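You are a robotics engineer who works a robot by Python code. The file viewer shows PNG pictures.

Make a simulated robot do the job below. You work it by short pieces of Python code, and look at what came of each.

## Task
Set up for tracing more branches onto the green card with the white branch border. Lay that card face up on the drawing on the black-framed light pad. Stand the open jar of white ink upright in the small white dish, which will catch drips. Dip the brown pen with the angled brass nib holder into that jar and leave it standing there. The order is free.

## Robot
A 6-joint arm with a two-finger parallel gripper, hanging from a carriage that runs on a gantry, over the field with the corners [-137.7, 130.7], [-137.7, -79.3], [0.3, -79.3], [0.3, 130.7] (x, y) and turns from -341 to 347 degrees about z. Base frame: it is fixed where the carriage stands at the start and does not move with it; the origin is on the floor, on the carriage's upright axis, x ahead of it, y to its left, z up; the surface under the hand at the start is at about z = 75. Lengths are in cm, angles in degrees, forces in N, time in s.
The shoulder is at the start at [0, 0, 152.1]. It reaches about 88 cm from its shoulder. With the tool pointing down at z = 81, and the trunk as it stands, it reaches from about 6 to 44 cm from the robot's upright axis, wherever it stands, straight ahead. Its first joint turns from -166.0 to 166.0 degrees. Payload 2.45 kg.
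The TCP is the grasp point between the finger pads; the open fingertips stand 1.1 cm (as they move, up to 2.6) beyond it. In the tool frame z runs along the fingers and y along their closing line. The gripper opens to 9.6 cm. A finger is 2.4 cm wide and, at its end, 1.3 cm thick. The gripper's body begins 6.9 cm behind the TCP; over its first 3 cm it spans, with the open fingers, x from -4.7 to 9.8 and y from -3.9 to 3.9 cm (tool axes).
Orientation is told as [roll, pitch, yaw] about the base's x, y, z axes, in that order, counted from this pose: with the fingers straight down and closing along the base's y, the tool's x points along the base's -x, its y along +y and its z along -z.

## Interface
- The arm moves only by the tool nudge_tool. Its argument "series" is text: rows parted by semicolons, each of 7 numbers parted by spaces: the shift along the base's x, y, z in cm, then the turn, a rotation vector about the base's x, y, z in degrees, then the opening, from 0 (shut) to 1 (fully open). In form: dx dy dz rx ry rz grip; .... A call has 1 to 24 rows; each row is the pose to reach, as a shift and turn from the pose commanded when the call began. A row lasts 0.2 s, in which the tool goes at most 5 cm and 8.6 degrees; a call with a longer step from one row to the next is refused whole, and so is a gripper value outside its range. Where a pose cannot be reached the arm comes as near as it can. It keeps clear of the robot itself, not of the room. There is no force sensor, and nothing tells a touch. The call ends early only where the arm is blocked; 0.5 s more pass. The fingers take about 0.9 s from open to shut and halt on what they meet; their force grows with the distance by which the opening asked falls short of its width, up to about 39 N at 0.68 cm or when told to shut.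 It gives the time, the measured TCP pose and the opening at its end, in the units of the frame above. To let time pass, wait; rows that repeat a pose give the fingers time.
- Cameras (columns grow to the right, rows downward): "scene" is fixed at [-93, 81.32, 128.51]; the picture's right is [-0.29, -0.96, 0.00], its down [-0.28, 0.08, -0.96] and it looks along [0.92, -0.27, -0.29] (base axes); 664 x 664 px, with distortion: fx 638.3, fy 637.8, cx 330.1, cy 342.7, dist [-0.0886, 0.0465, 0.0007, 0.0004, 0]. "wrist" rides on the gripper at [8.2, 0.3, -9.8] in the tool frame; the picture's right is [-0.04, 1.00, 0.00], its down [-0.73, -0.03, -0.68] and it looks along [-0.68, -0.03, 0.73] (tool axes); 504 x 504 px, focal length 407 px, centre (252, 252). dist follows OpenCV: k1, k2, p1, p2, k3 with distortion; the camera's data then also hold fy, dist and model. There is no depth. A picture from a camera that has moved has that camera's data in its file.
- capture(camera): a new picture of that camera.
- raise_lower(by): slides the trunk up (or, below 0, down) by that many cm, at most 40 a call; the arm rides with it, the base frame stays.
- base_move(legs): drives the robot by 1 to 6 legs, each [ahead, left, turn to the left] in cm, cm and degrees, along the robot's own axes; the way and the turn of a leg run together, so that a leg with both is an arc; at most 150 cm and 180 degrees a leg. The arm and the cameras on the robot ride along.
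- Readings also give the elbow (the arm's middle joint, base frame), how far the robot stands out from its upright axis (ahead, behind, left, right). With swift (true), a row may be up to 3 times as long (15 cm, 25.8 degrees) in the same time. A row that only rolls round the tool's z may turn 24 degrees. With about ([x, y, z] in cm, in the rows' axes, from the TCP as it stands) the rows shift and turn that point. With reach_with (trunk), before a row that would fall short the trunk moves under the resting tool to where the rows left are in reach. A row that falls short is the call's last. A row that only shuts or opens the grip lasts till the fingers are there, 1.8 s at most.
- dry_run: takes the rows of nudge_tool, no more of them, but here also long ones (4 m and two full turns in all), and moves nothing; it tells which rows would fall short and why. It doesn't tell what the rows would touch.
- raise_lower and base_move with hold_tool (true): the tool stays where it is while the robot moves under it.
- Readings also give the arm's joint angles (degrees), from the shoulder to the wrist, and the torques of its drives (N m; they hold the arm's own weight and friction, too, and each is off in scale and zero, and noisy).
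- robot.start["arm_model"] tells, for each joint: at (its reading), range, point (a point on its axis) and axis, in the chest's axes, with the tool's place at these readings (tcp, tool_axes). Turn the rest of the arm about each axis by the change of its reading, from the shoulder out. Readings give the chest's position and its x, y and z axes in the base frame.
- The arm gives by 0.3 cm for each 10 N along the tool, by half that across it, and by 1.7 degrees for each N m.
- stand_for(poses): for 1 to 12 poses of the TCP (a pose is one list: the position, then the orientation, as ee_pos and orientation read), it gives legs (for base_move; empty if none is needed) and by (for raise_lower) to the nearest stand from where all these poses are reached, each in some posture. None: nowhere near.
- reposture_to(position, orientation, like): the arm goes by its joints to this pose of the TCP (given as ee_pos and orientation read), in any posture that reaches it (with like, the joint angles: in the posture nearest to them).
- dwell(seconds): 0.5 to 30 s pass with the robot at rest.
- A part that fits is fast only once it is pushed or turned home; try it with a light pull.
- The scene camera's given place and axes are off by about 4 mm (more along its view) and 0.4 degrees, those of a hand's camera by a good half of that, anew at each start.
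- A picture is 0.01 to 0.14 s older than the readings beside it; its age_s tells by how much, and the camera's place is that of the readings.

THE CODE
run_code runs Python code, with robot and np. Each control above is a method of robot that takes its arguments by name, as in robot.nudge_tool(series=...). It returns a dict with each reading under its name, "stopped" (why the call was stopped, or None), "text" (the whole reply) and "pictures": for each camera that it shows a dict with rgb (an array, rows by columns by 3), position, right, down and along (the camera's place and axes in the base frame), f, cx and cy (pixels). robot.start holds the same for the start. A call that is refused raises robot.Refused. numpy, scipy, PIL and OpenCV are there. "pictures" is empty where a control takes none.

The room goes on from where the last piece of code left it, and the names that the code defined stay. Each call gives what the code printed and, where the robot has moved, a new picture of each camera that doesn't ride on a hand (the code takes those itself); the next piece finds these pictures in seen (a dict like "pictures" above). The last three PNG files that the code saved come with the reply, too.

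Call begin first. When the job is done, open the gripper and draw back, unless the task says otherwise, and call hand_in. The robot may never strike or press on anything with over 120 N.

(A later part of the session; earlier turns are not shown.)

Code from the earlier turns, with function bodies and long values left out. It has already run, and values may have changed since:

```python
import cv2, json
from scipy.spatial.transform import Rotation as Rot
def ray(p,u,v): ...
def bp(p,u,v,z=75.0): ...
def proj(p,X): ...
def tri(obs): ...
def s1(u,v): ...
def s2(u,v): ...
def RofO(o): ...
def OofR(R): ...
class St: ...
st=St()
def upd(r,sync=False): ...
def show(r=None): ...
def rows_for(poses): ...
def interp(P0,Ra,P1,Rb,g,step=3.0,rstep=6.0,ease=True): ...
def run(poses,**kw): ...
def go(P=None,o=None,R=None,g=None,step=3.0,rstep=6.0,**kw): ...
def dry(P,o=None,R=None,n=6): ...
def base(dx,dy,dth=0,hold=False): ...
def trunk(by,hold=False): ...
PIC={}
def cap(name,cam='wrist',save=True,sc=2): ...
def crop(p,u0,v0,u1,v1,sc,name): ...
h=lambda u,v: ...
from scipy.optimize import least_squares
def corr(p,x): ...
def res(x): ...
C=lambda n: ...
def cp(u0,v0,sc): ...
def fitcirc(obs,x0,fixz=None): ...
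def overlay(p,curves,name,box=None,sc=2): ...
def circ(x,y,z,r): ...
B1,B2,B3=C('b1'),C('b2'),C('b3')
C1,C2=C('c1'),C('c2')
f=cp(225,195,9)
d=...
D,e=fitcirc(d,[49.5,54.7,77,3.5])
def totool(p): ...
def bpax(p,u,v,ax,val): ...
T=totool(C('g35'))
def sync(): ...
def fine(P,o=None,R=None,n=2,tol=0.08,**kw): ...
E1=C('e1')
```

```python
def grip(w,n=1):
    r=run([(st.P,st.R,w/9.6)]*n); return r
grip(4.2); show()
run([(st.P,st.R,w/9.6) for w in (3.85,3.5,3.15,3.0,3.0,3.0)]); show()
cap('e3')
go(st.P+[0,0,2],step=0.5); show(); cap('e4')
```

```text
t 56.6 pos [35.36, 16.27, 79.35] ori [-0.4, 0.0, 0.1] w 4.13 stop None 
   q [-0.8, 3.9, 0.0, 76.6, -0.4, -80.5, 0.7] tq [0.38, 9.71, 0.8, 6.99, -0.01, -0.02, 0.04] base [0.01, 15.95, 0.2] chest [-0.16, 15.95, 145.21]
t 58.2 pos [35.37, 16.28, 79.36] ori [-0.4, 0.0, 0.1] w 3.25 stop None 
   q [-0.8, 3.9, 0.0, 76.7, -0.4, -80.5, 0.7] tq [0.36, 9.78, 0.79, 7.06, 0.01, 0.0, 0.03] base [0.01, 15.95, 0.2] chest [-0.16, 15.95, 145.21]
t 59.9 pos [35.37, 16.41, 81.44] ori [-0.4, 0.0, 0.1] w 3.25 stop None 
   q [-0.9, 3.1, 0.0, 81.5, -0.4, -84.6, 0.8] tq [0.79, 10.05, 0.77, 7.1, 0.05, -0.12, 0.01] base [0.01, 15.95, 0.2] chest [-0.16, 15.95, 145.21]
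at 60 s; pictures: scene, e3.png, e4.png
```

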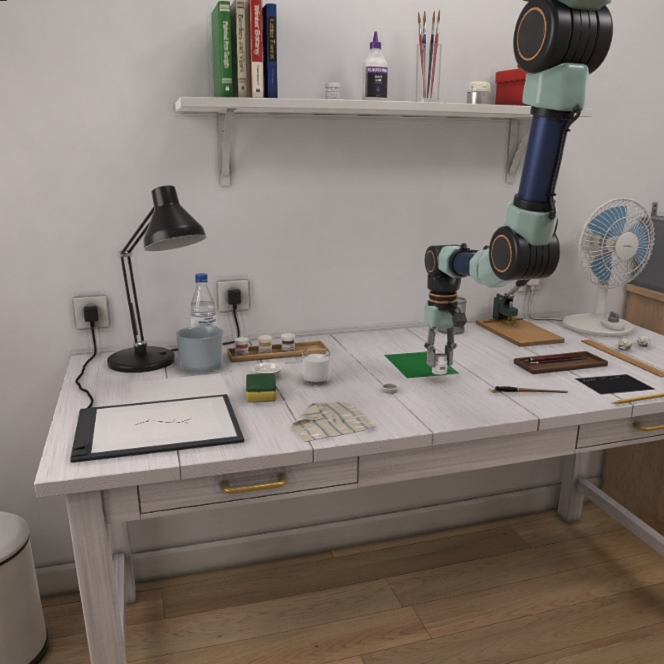

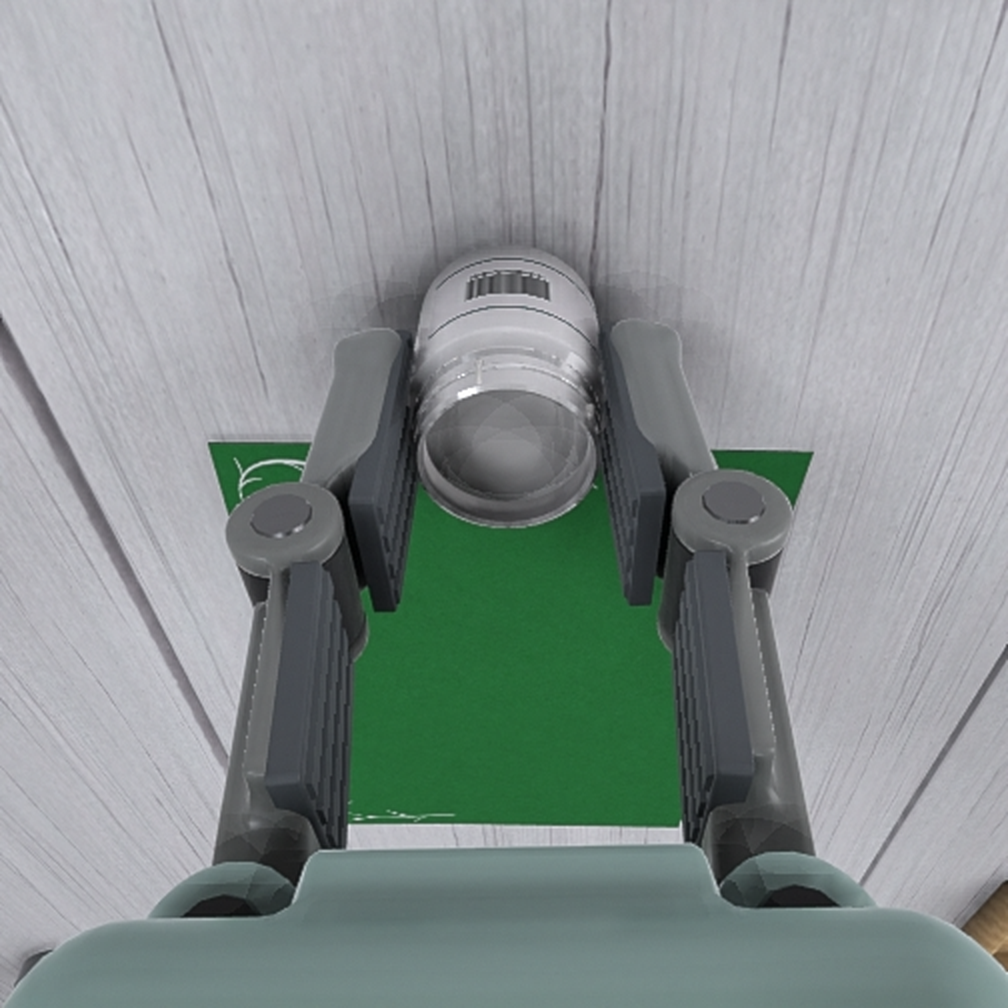

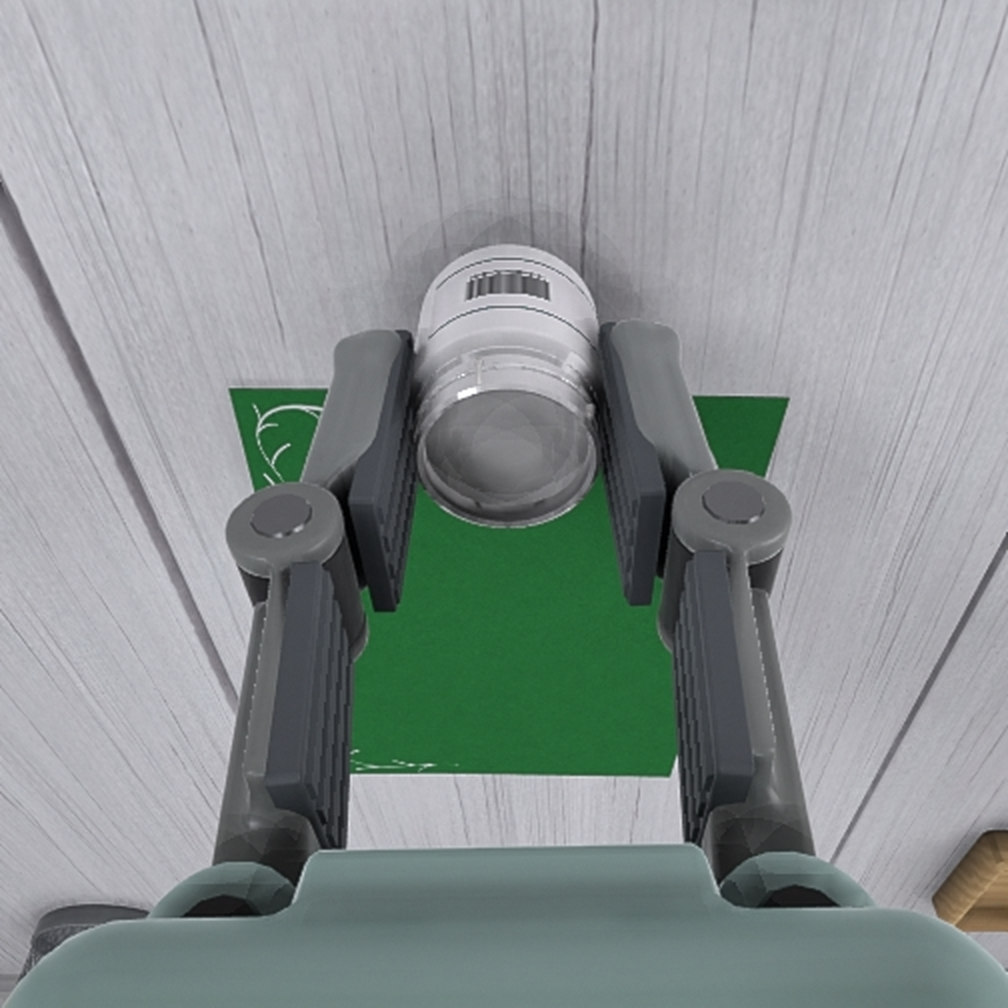

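```python
def smooth(P,o=None,R=None,n=24,g=None,**kw):
    R=(st.R if o is None else RofO(o)) if R is None else R
    g=st.g if g is None else g
    P=np.array(P,float); rv=Rot.from_matrix(R@st.R.T).as_rotvec(degrees=True)
    ts=np.arange(1,n+1)/n; ts=0.5-0.5*np.cos(np.pi*ts)
    return run([(st.P+(P-st.P)*t,Rot.from_rotvec(rv*t,degrees=True).as_matrix()@st.R,g) for t in ts],**kw)
smooth([35.4,16.3,90],n=12)
base(0,18,hold=True); show()
smooth([38,38,90],[0,0,0],n=22)
base(0,18,hold=True); show()
smooth([49.17,54.73,90],[0,0,0],n=22); show()
sync(); smooth([49.17,54.73,84.5],[0,0,0],n=10); show(); cap('e5')
```

```text
t 67.0 pos [35.52, 16.25, 90.0] ori [-0.4, 0.0, 0.0] w 3.25 stop None 
   q [26.3, 8.7, 0.0, 90.7, -0.3, -99.2, -26.5] tq [0.36, 11.9, 0.78, 7.8, 0.04, -0.08, 0.01] base [-0.13, 33.86, -0.1] chest [0.0, 34.03, 145.19]
t 76.3 pos [37.78, 38.02, 90.06] ori [0.0, 0.0, 0.1] w 3.25 stop None 
   q [20.3, 9.9, 0.0, 89.1, 0.0, -98.8, -20.5] tq [0.08, 11.85, 0.75, 7.7, -0.02, -0.01, 0.05] base [-0.11, 52.1, 0.1] chest [0.13, 51.99, 145.12]
t 81.1 pos [49.19, 54.66, 89.93] ori [0.0, 0.0, 0.1] w 3.25 stop None 
   q [-3.2, 25.8, 0.0, 65.6, -0.1, -91.3, 3.0] tq [0.46, 16.81, 0.73, 7.89, 0.0, -0.04, 0.04] base [-0.11, 52.1, 0.1] chest [0.13, 52.01, 145.12]
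t 83.4 pos [49.33, 54.69, 84.41] ori [0.0, 0.0, 0.1] w 3.25 stop None 
   q [-3.3, 28.3, 0.0, 51.1, -0.1, -79.3, 3.1] tq [0.34, 17.17, 0.76, 7.45, 0.01, -0.04, 0.02] base [-0.11, 52.1, 0.1] chest [0.14, 52.0, 145.12]
at 84 s; pictures: scene, e5.png
```

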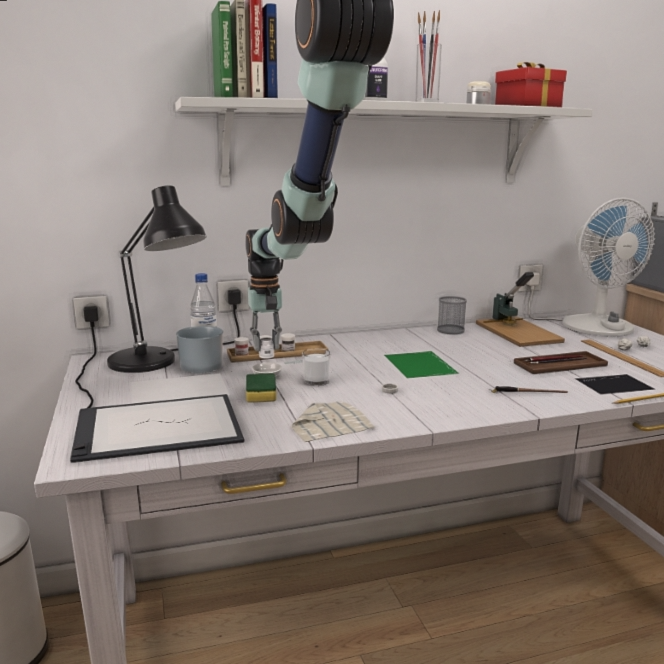

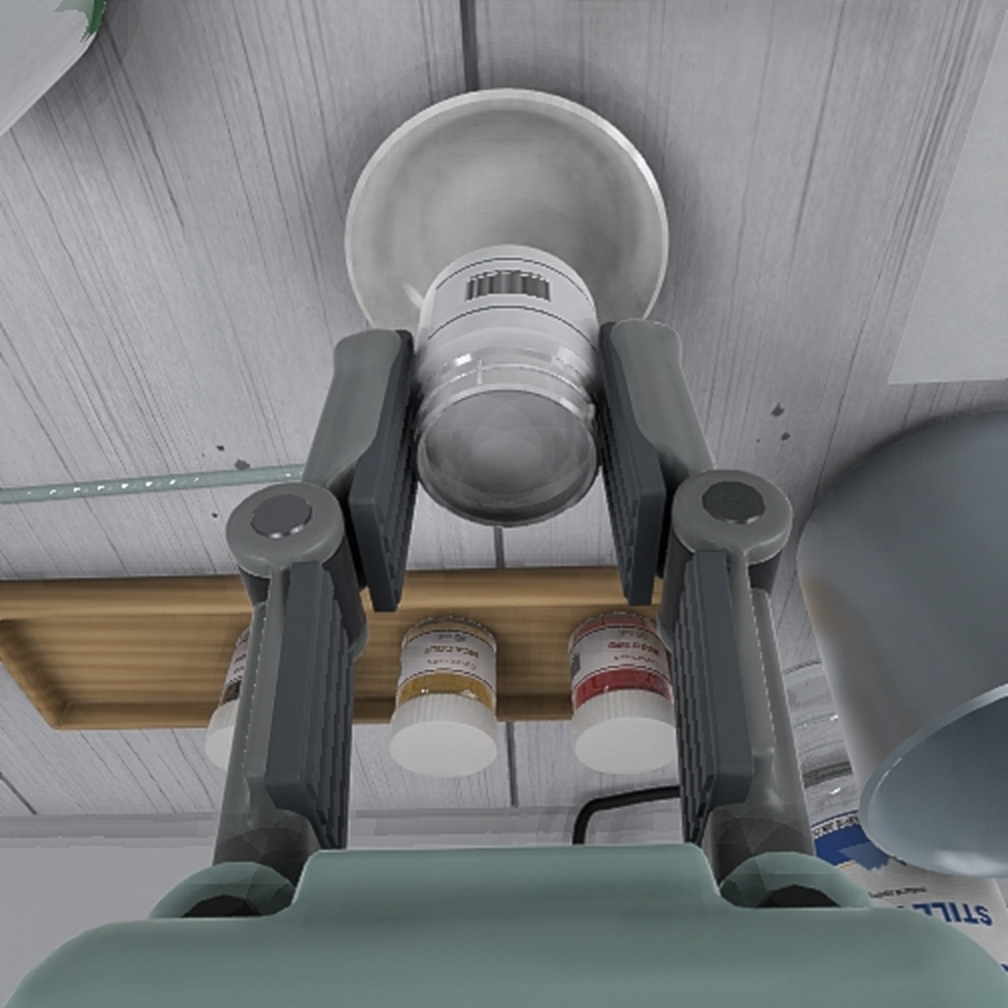

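```python
E5=C('e5')
print(fitcirc([(E5,*h(*uv)) for uv in [(345,240),(385,140),(505,88),(625,135),(669,235),(646,316),(366,320)]],[49.2,54.7,77.14,3.6],77.14))
print(dry([49.2,54.73,79.3]))
sync(); fine([49.2,54.73,81],[0,0,0],step=0.7); show()
def probe(zs,axis=2):
    for z in zs:
        P=st.P.copy(); P[axis]=z; r=run([(P,st.R,st.g)])
        print('%.2f'%z,r['ee_pos'],r['orientation'],'d=%.2f'%(r['ee_pos'][axis]-z),r['joint torques'],r['grip_width'])
probe([80.7,80.45,80.25,80.1,79.95,79.8])
cap('e6')
```

```text
(array([49.29, 54.67, 77.14,  3.6 ]), np.float64(0.019716098569263353))
every row is in reach
t 86.7 pos [49.42, 54.71, 80.77] ori [-0.1, 0.0, 0.1] w 3.25 stop None 
   q [-3.3, 33.0, 0.0, 35.6, -0.1, -68.5, 3.2] tq [0.26, 17.73, 0.83, 6.75, -0.05, -0.11, 0.04] base [-0.11, 52.1, 0.1] chest [0.13, 52.01, 145.12]
80.70 [49.27, 54.8, 80.67] [-0.1, 0.0, 0.1] d=-0.03 [0.24, 17.89, 0.78, 6.83, 0.03, -0.11, 0.04] 3.25
80.45 [49.38, 54.78, 80.34] [-0.1, 0.0, 0.1] d=-0.11 [0.41, 17.87, 0.73, 6.73, 0.0, -0.06, 0.03] 3.25
80.25 [49.29, 54.78, 80.2] [-0.1, 0.0, 0.1] d=-0.05 [0.39, 18.29, 0.74, 6.53, -0.04, 0.04, 0.04] 3.25
80.10 [49.51, 54.81, 80.16] [-0.2, 0.0, 0.1] d=0.06 [-0.25, 16.94, 0.78, 5.2, 0.19, 0.41, 0.05] 3.2
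79.95 [49.51, 54.81, 80.15] [-0.1, -0.1, 0.1] d=0.20 [0.28, 14.1, 0.83, 4.18, -0.08, 0.3, 0.05] 3.2
79.80 [49.51, 54.79, 80.08] [-0.1, -0.1, 0.2] d=0.28 [0.92, 14.4, 0.75, 4.06, -0.06, 0.58, 0.02] 3.25
at 90 s; pictures: scene, e6.png
```

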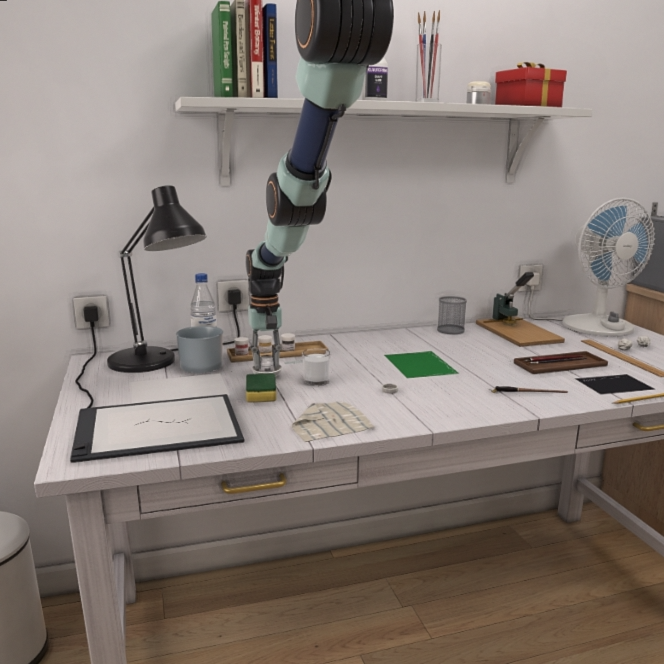

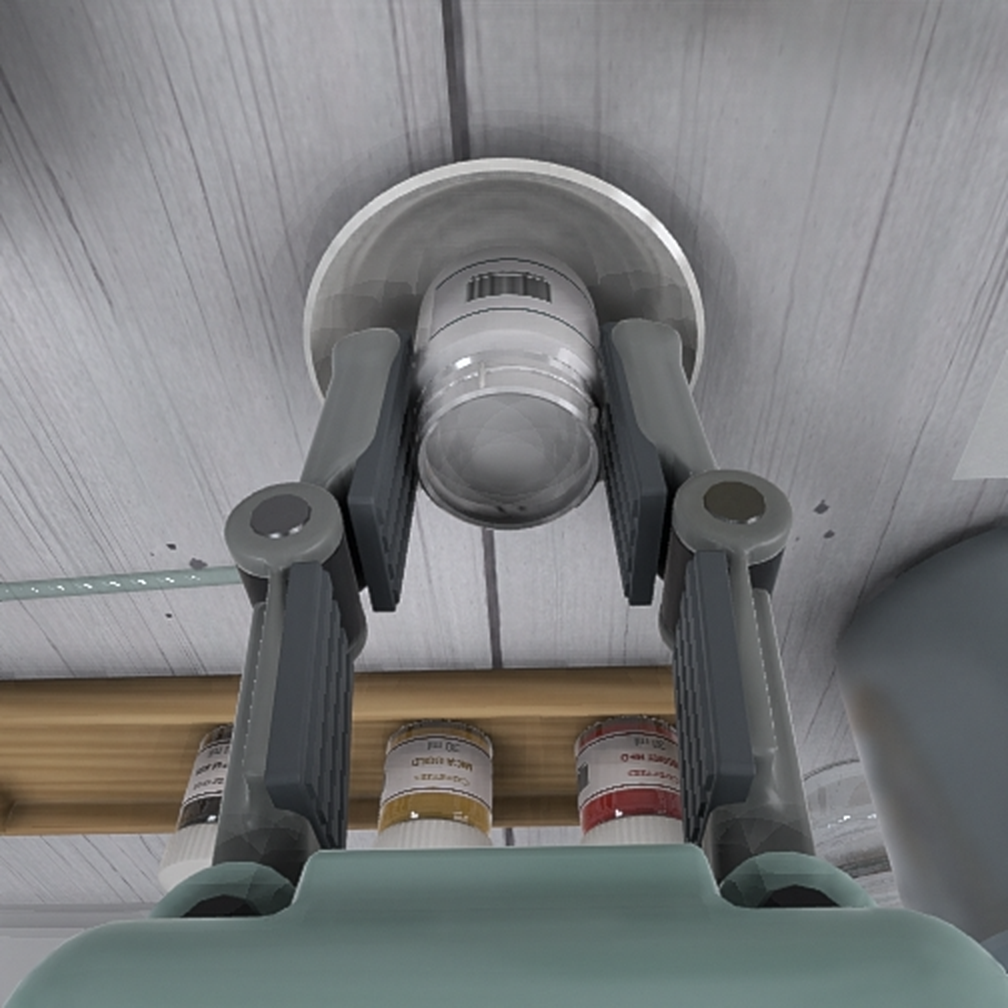

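```python
probe([80.1])
run([(st.P,st.R,w/9.6) for w in (3.35,3.7,4.1,4.5,4.8,4.8)]); show()
smooth(st.P+[0,0,6],n=10); show(); cap('e7')
go([44,54.6,89],g=1.0); cap('e8'); show()
```

```text
80.10 [49.49, 54.78, 80.11] [0.0, -0.3, 0.1] d=0.01 [0.59, 15.6, 0.83, 5.08, -0.07, -0.23, 0.02] 3.25
t 92.2 pos [49.31, 54.84, 79.88] ori [0.0, -0.3, 0.1] w 4.86 stop None 
   q [-3.3, 35.0, 0.0, 29.9, 0.0, -64.6, 3.1] tq [0.37, 17.7, 0.81, 5.92, 0.01, 0.03, 0.01] base [-0.11, 52.1, 0.1] chest [0.13, 52.0, 145.12]
t 94.6 pos [49.41, 54.76, 85.97] ori [0.0, -0.3, 0.1] w 4.86 stop None 
   q [-3.3, 27.5, 0.0, 55.5, 0.0, -82.7, 3.1] tq [0.26, 17.18, 0.73, 6.81, 0.01, -0.09, 0.03] base [-0.11, 52.1, 0.1] chest [0.14, 52.0, 145.12]
t 95.7 pos [44.13, 54.58, 88.88] ori [0.2, 0.0, 0.1] w 9.58 stop None 
   q [-3.4, 16.5, 0.0, 78.1, 0.1, -94.6, 3.3] tq [0.72, 14.22, 0.83, 7.09, 0.03, -0.1, 0.01] base [-0.11, 52.1, 0.1] chest [0.13, 52.0, 145.12]
at 96 s; pictures: scene, e7.png, e8.png
```

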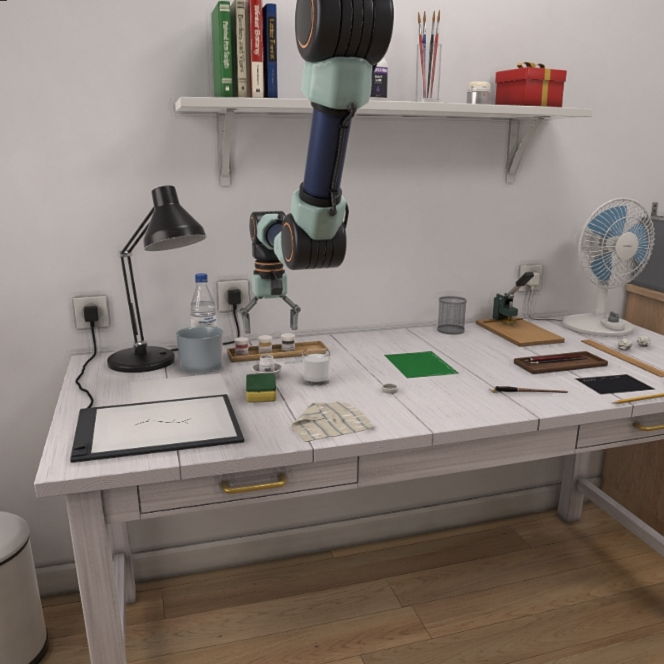

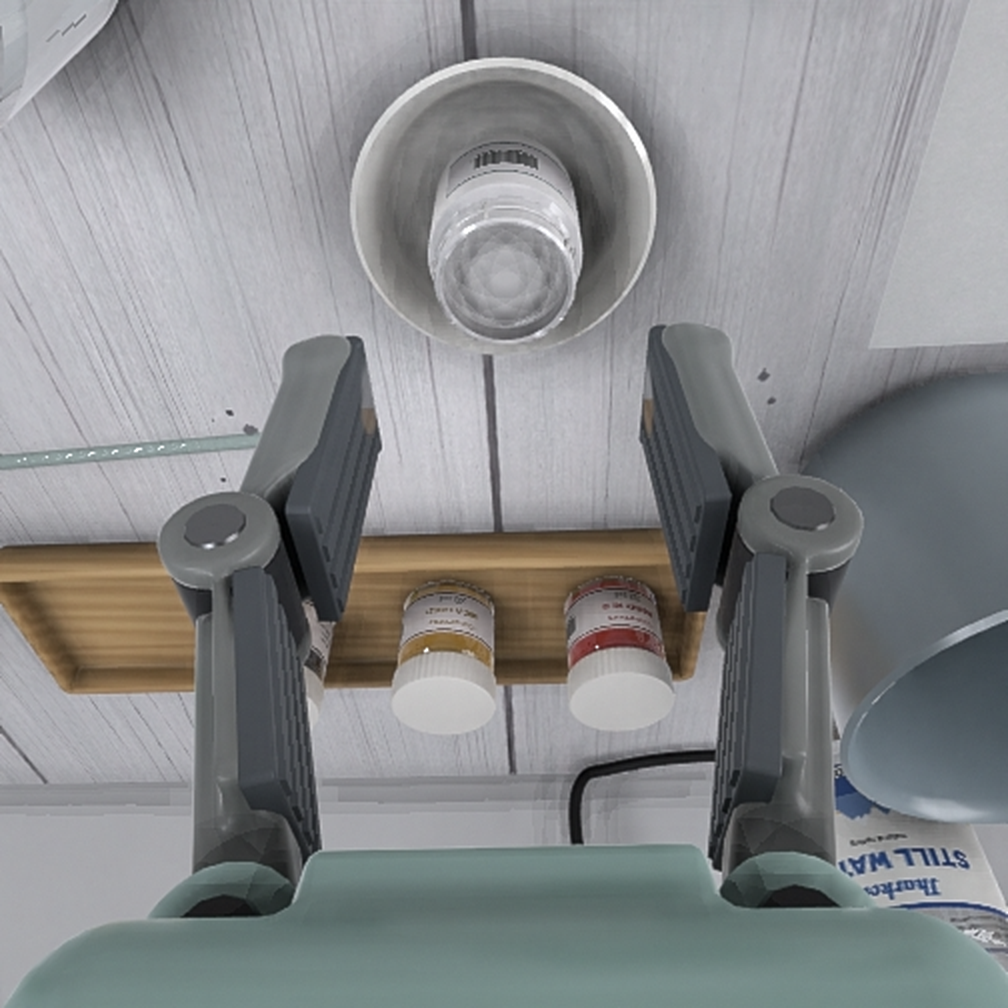

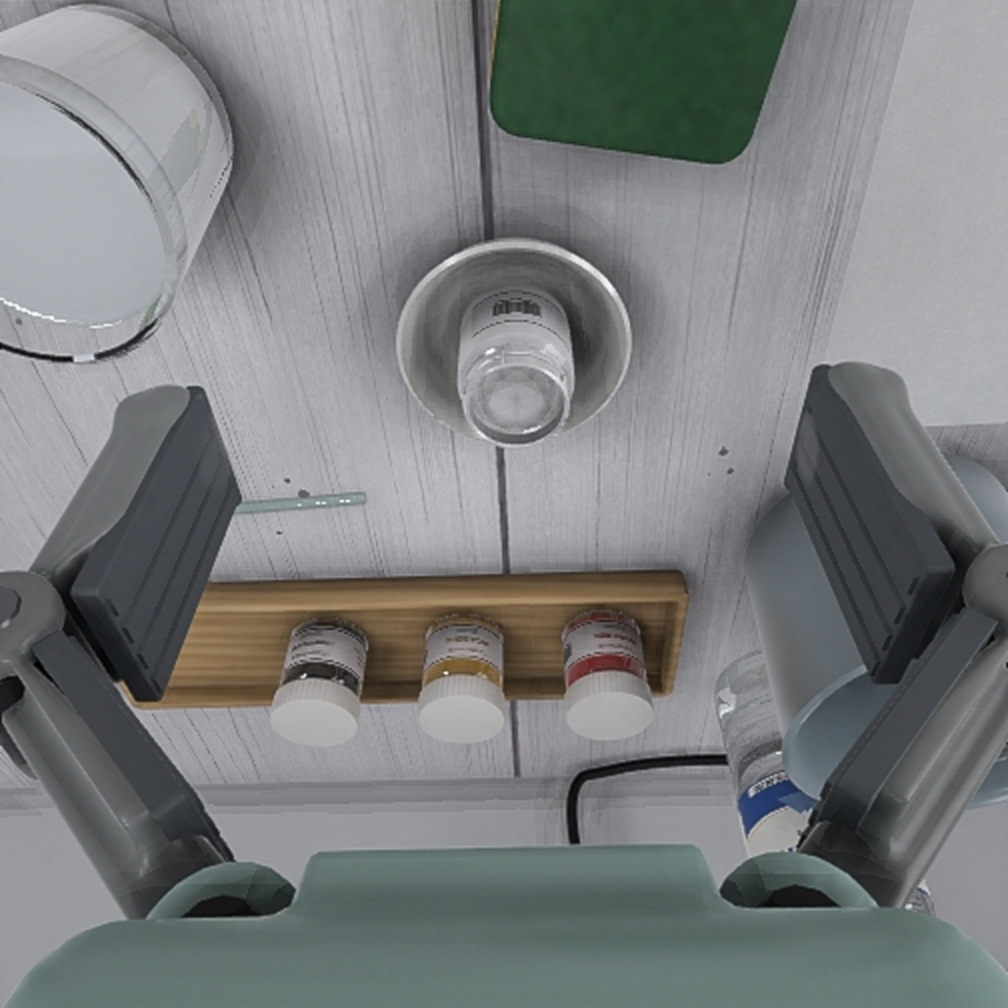

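```python
E7,E8=C('e7'),C('e8')
go([36,52,94],[0,0,0]); base(0,-34); trunk(-4,hold=True); show()
go([44,14.3,86],[0,0,-93.2],g=5.5/9.6,rstep=7); show()
print(dry([47.3,14.2,77.2])); print(dry([13.6,22,77.2],[0,0,0]))
sync(); fine([47.3,14.2,79.5],[0,0,-93.2],step=1.5); show(); cap('f1')
```

```text
t 101.0 pos [36.12, 18.06, 93.85] ori [0.2, 0.0, 0.2] w 9.58 stop None 
   q [0.1, 5.5, 0.0, 109.7, 0.1, -115.2, -0.2] tq [0.39, 10.43, 0.71, 6.72, 0.0, 0.05, 0.01] base [-0.2, 18.07, 0.1] chest [0.02, 18.13, 141.28]
t 104.9 pos [43.95, 14.32, 85.95] ori [0.0, 0.1, -93.2] w 5.54 stop None 
   q [4.9, 16.5, 0.0, 79.9, 0.1, -96.4, 88.3] tq [0.32, 13.39, 0.83, 7.56, 0.03, 0.02, 0.0] base [-0.2, 18.07, 0.1] chest [0.02, 18.13, 141.28]
every row is in reach
every row is in reach
t 107.8 pos [47.09, 14.16, 79.39] ori [-0.1, 0.1, -93.4] w 5.54 stop None 
   q [4.8, 24.6, 0.0, 55.0, 0.1, -79.7, 88.8] tq [0.3, 16.02, 0.71, 6.78, 0.03, 0.08, 0.04] base [-0.2, 18.07, 0.1] chest [0.02, 18.13, 141.28]
at 108 s; pictures: scene, f1.png
```

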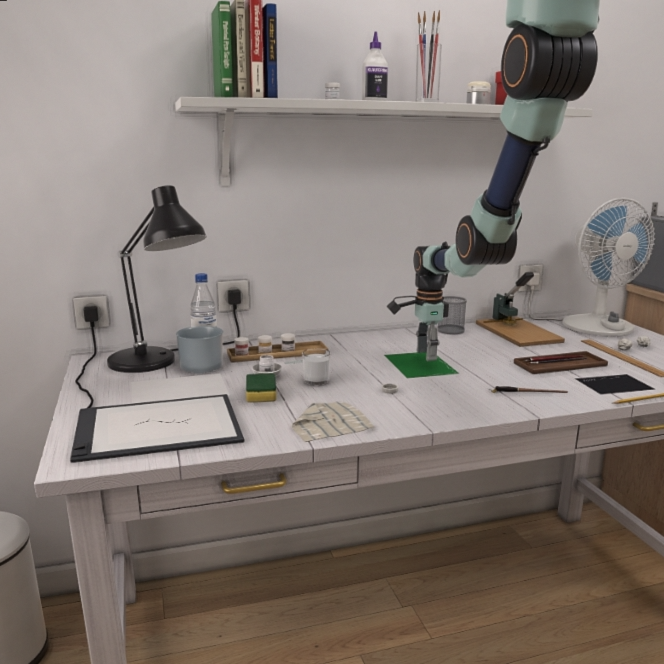

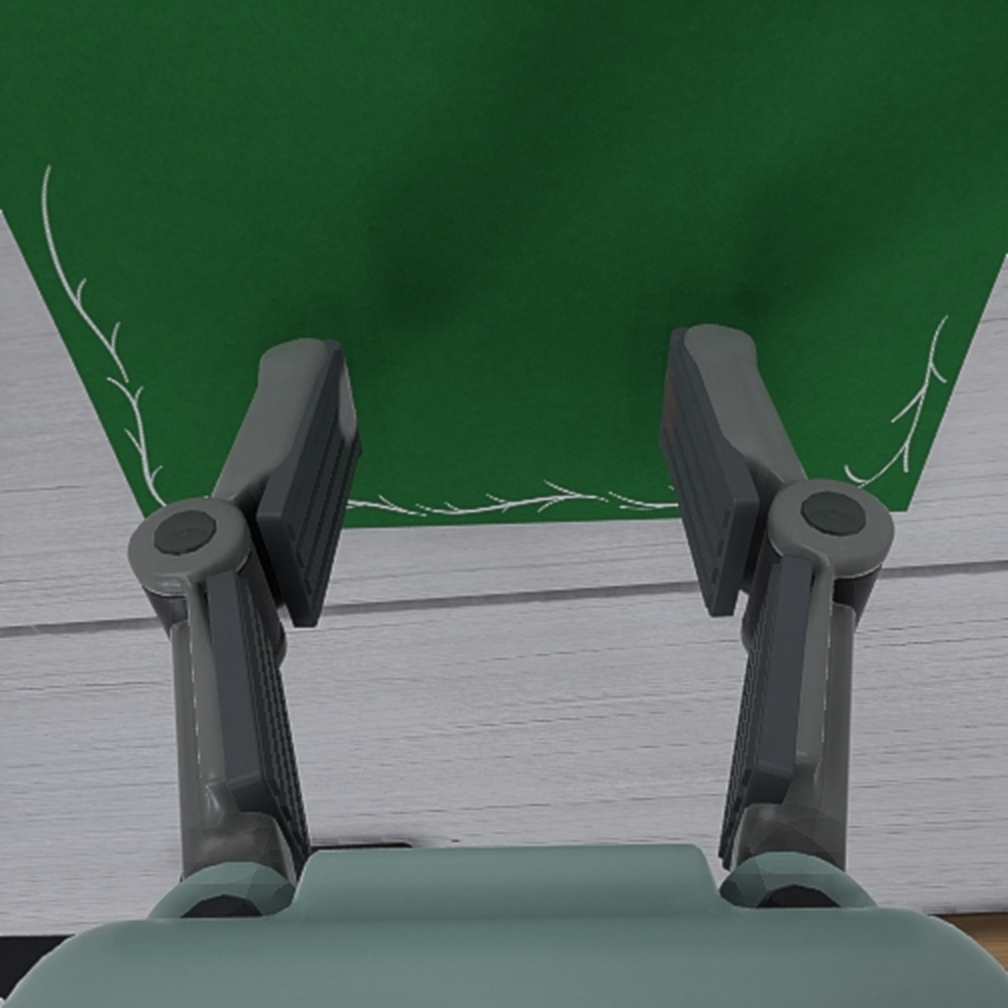

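```python
go([47.3,14.2,78.2],step=0.6); show()
probe([77.9,77.7,77.55,77.4,77.25])
```

```text
t 109.1 pos [47.11, 14.19, 78.04] ori [-0.1, 0.1, -93.4] w 5.54 stop None 
   q [4.8, 25.9, 0.0, 50.3, 0.1, -76.3, 88.7] tq [0.25, 15.53, 0.78, 7.09, 0.04, -0.09, 0.03] base [-0.2, 18.07, 0.1] chest [0.02, 18.13, 141.28]
77.90 [47.19, 14.06, 77.62] [-0.1, 0.1, -93.4] d=-0.28 [0.27, 16.82, 0.76, 6.76, 0.05, 0.06, 0.02] 5.54
77.70 [47.28, 14.09, 77.45] [0.0, 0.1, -93.4] d=-0.25 [0.0, 16.15, 0.69, 6.62, 0.05, 0.11, 0.05] 5.54
77.55 [47.29, 14.1, 77.34] [-0.1, 0.1, -93.4] d=-0.21 [0.3, 16.04, 0.75, 6.47, 0.02, 0.08, 0.03] 5.54
77.40 [47.34, 14.1, 77.32] [-0.1, 0.1, -93.4] d=-0.08 [1.71, 14.82, 0.8, 5.42, -0.33, 0.34, -0.01] 5.59
77.25 [47.42, 14.09, 77.36] [-0.2, 0.0, -93.4] d=0.11 [0.36, 13.04, 0.82, 4.08, 0.06, 0.3, 0.01] 5.5
at 112 s; pictures: scene
```

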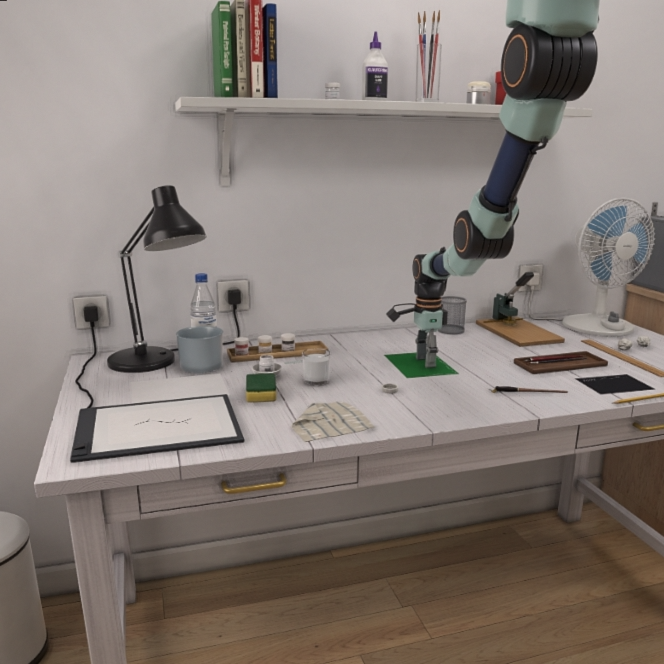

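```python
cap('f2',save=False)
smooth(st.P+[-6,1.2,0],n=10); show(); cap('f3')
```

```text
t 114.5 pos [41.6, 15.31, 77.32] ori [0.4, -0.1, -93.5] w 5.5 stop None 
   q [3.8, 13.7, 0.0, 67.6, 0.0, -81.0, 89.8] tq [-0.09, 8.02, 0.8, 4.43, 0.35, -0.69, 0.01] base [-0.2, 18.07, 0.1] chest [0.07, 18.12, 141.28]
at 115 s; pictures: scene, f3.png
```

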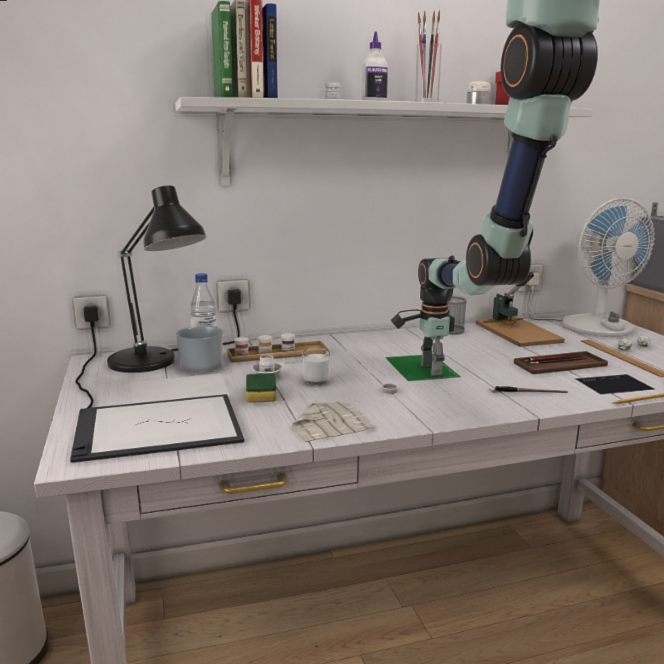

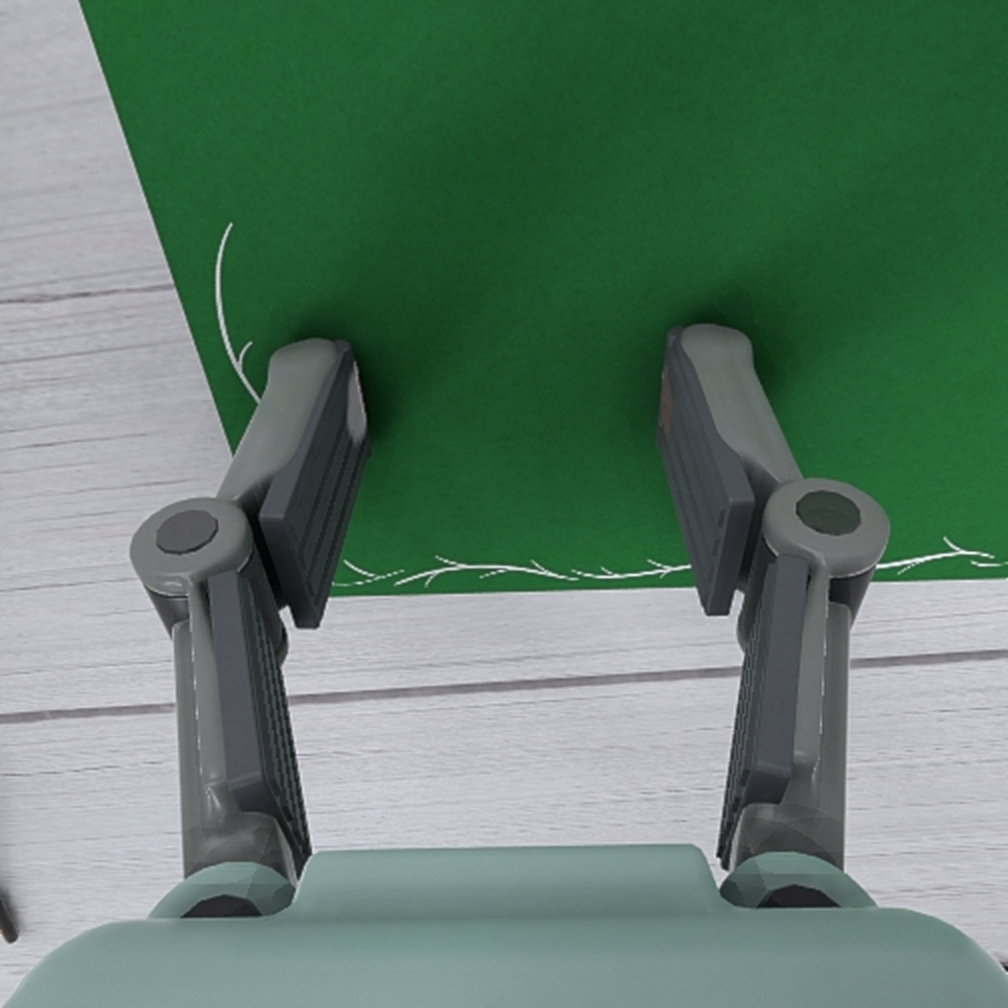

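```python
def bpv(p,uv,z):
    d=np.array(p['along'])[None]+((uv[:,0]-p['cx'])/p['f'])[:,None]*p['right']+((uv[:,1]-p['cy'])/p['f'])[:,None]*p['down']
    return p['position']+d*((z-p['position'][2])/d[:,2])[:,None]
def gmask(p):
    im=p['rgb'].astype(float)
    return ((im[...,1]>1.45*im[...,0])&(im[...,1]>1.3*im[...,2])&(im[...,1]>25)).astype(np.uint8)
def rect(x,z=75.0,L=17.98,W=13.45):
    a=np.radians(x[2]); e1=np.array([np.cos(a),np.sin(a)]); e2=np.array([-e1[1],e1[0]])
    return np.array([[*(x[:2]+s*L/2*e1+t*W/2*e2),z] for s,t in [(-1,-1),(-1,1),(1,1),(1,-1),(-1,-1)]])
def cardfit(ps,x0,z=75.0,L=17.98,W=13.45):
    pts=[]
    for p in ps:
        m=gmask(p); cs,_=cv2.findContours(m,cv2.RETR_EXTERNAL,cv2.CHAIN_APPROX_NONE)
        br=cv2.dilate(p['rgb'].min(2),np.ones((5,5),np.uint8))
        for c in cs:
            if cv2.contourArea(c)<300: continue
            c=c[:,0,:]; ok=(c.min(1)>2)&(c.max(1)<501)&(br[c[:,1],c[:,0]]>135)
            pts.append(bpv(p,c[ok].astype(float),z)[:,:2])
    pts=np.concatenate(pts)
    def res(x):
        a=np.radians(x[2]); d=pts-x[:2]; u=d@[np.cos(a),np.sin(a)]; v=d@[-np.sin(a),np.cos(a)]
        return np.maximum(np.abs(u)-L/2,np.abs(v)-W/2)+0.02
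    best=None
    for dx,dy in [(0,0),(2,0),(-2,0),(0,2),(0,-2)]:
        s=least_squares(res,np.array(x0,float)+[dx,dy,0],loss='cauchy',f_scale=0.1)
        if best is None or s.cost<best.cost: best=s
    return best.x,np.mean(np.abs(best.fun)<0.1),len(pts)
for n in ('e1','f1','f2','f3'): print(n,cardfit([C(n)],[46,16,-3]))
```

```text
e1 (array([47.38, 15.79, -2.8 ]), np.float64(0.38331318016928656), 827)
f1 (array([47.39, 15.5 , -2.17]), np.float64(0.3853092783505155), 776)
f2 (array([47.39, 15.71, -2.98]), np.float64(0.36224028906955735), 1107)
f3 (array([45.53, 16.62, -0.7 ]), np.float64(0.32802547770700635), 942)
at 115 s; pictures: none, as the robot has not moved
```

```python
cx=np.array([45.53,16.62,-0.7])
def cstep(d,n=3,dyaw=0,name='ft'):
    global cx
    R=Rot.from_euler('z',dyaw,degrees=True).as_matrix()@st.R
    p0=np.array(st.r['ee_pos'])
    r=smooth(st.P+np.array(d,float),R=R,n=n); cap(name,save=False)
    c,fr,npt=cardfit([C(name)],cx+[d[0]*.7,d[1]*.7,dyaw*.7])
    print('hand',np.array(r['ee_pos'])-p0,r['ee_pos'],r['orientation'],'card',c-cx,c,'%.2f'%fr,'tq',r['joint torques']); cx=c
cstep([-0.7,0.2,0],n=4)
cstep([-0.7,0.2,-0.15],n=4)
cap('f4')
```

```text
hand [-0.82  0.12 -0.07] [40.78, 15.43, 77.25] [0.3, -0.1, -93.5] card [-0.24 -0.07 -0.34] [45.29 16.55 -1.04] 0.34 tq [-0.04, 8.05, 0.75, 3.66, 0.42, -0.46, 0.03]
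hand [-0.59  0.2   0.15] [40.19, 15.63, 77.4] [0.4, -0.2, -93.6] card [-0.36  0.07 -0.93] [44.93 16.63 -1.96] 0.41 tq [-0.37, 5.93, 0.69, 3.42, 0.45, -0.73, 0.04]
at 117 s; pictures: scene, f4.png
```

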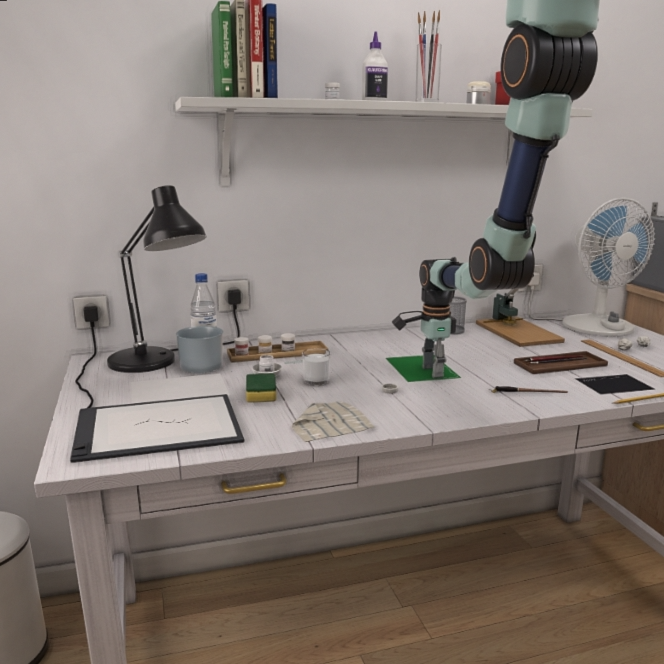

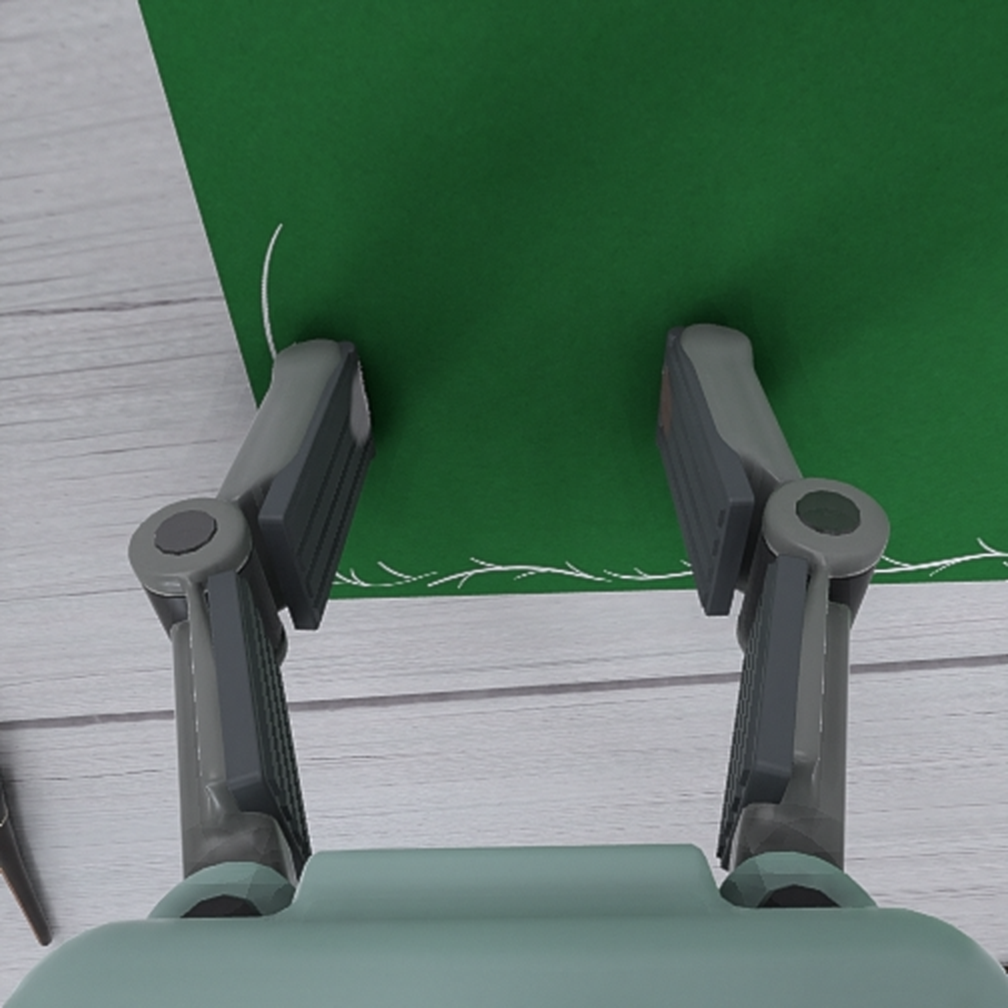

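```python
go(st.P+[0,0,3],step=1); sync(); show()
crop(PIC['a7'],45,180,135,270,10,'t1')
crop(PIC['g35'],150,155,230,235,11,'t2')
crop(PIC['g0'],205,150,300,245,10,'t3')
```

```text
t 117.9 pos [39.93, 15.57, 79.95] ori [-0.1, -0.1, -93.5] w 5.47 stop None 
   q [3.6, 10.0, 0.0, 77.6, 0.0, -87.7, 90.0] tq [0.47, 12.12, 0.71, 6.81, 0.01, -0.05, 0.01] base [-0.2, 18.07, 0.1] chest [0.14, 18.08, 141.32]
at 118 s; pictures: scene, t1.png, t2.png, t3.png
```

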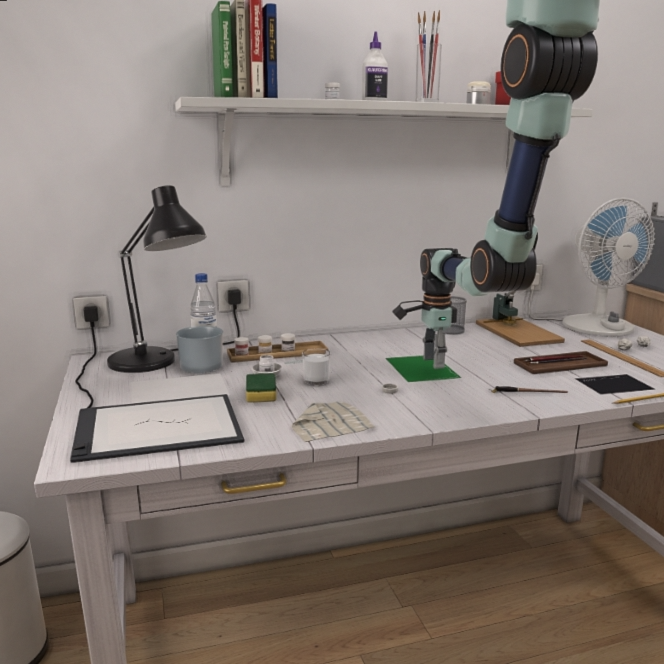

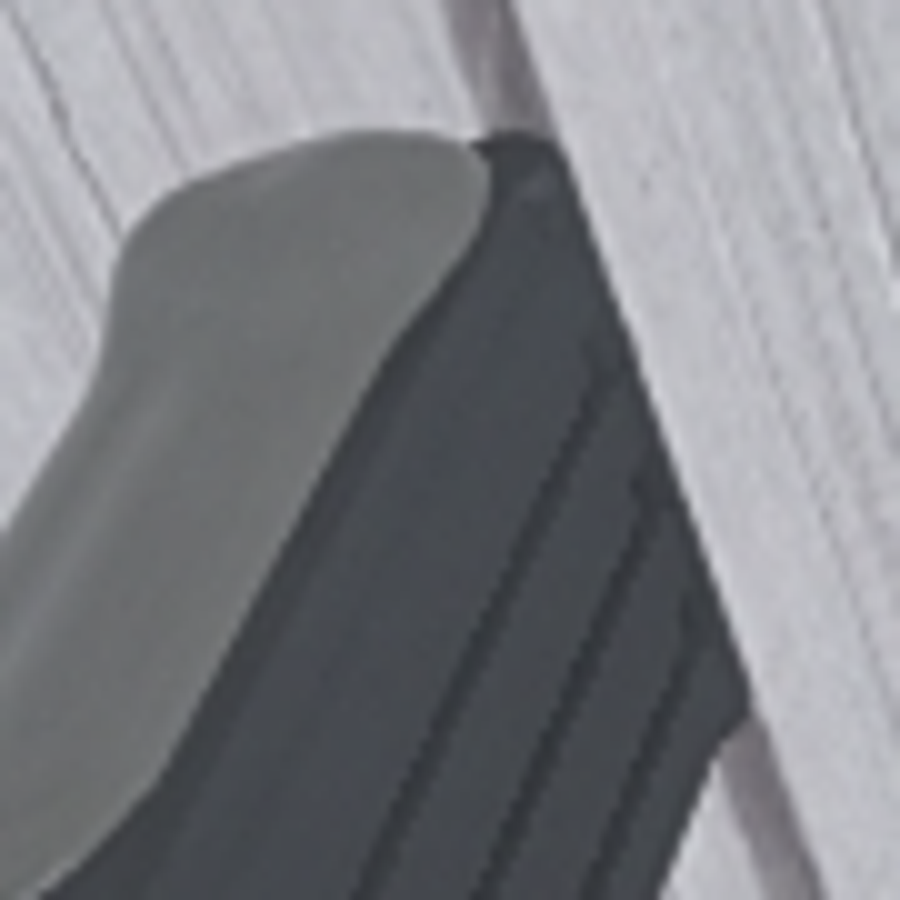

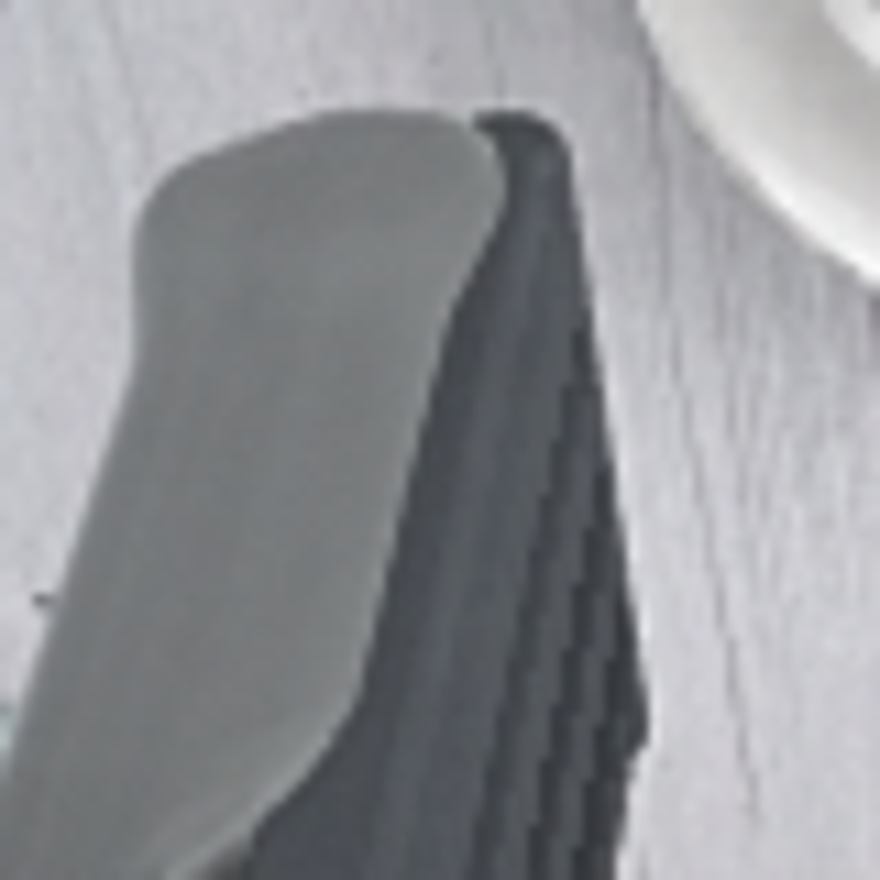

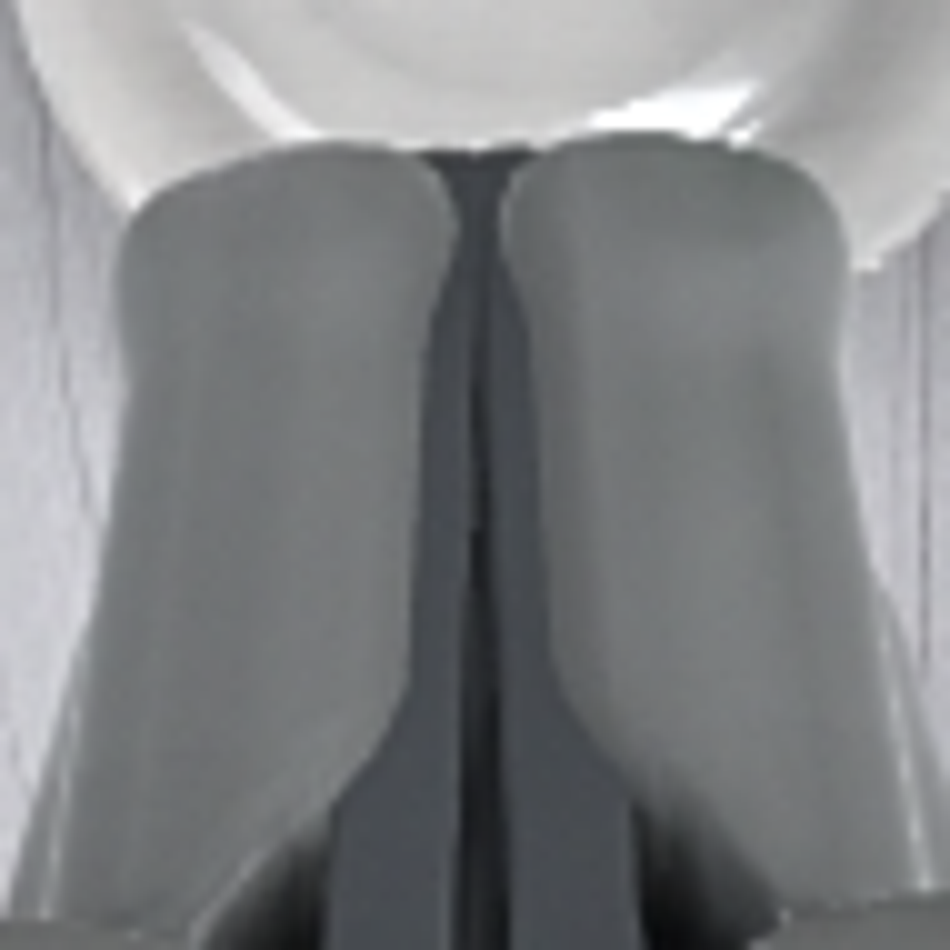

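```python
go([45,16.6,80],[0,0,0],rstep=8); sync()
fine([45,16.6,78.2],[0,0,0],step=0.7); show()
cap('f5',save=False); cx,_,_=cardfit([C('f5')],cx); print(cx)
probe([77.8,77.6,77.45,77.3,77.2])
cap('f5',save=False); cx,_,_=cardfit([C('f5')],cx); print(cx)
cstep([-1,0.2,0],n=4)
cstep([-1.5,0.3,0],n=5)
cap('f6')
```

```text
t 123.4 pos [44.91, 16.47, 78.23] ori [0.2, 0.1, 0.3] w 5.47 stop None 
   q [2.0, 20.4, 0.0, 59.4, 0.1, -79.8, -2.3] tq [-0.17, 15.37, 0.8, 6.76, 0.05, 0.06, 0.06] base [-0.2, 18.07, 0.1] chest [0.12, 18.08, 141.32]
[44.73 16.54 -3.98]
77.80 [45.04, 16.55, 77.66] [0.2, 0.1, 0.3] d=-0.14 [0.28, 14.59, 0.75, 7.25, 0.01, -0.07, 0.03] 5.47
77.60 [44.96, 16.58, 77.62] [0.2, 0.1, 0.3] d=0.02 [0.33, 14.8, 0.77, 7.01, 0.0, 0.01, 0.02] 5.47
77.45 [45.02, 16.67, 77.48] [0.2, 0.1, 0.3] d=0.03 [0.32, 15.21, 0.85, 6.82, 0.0, 0.02, 0.01] 5.47
77.30 [44.87, 16.51, 77.43] [0.1, 0.1, 0.3] d=0.13 [0.34, 14.31, 0.85, 6.89, -0.05, 0.12, 0.04] 5.47
77.20 [44.87, 16.51, 77.42] [0.1, 0.1, 0.3] d=0.22 [0.4, 13.57, 0.71, 5.23, 0.06, 0.64, 0.0] 5.47
[44.5  16.59 -3.83]
hand [-0.73  0.38 -0.15] [44.14, 16.89, 77.27] [0.0, -0.2, 0.3] card [-0.38 -0.09 -0.26] [44.12 16.51 -4.09] 0.57 tq [-0.05, 10.53, 0.82, 4.92, 0.18, -0.49, 0.01]
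hand [-1.53  0.29  0.17] [42.61, 17.18, 77.44] [0.0, -0.1, 0.3] card [-0.89  0.21 -0.11] [43.24 16.72 -4.21] 0.60 tq [0.33, 11.51, 0.67, 5.65, 0.12, -0.09, 0.02]
at 128 s; pictures: scene, f6.png
```

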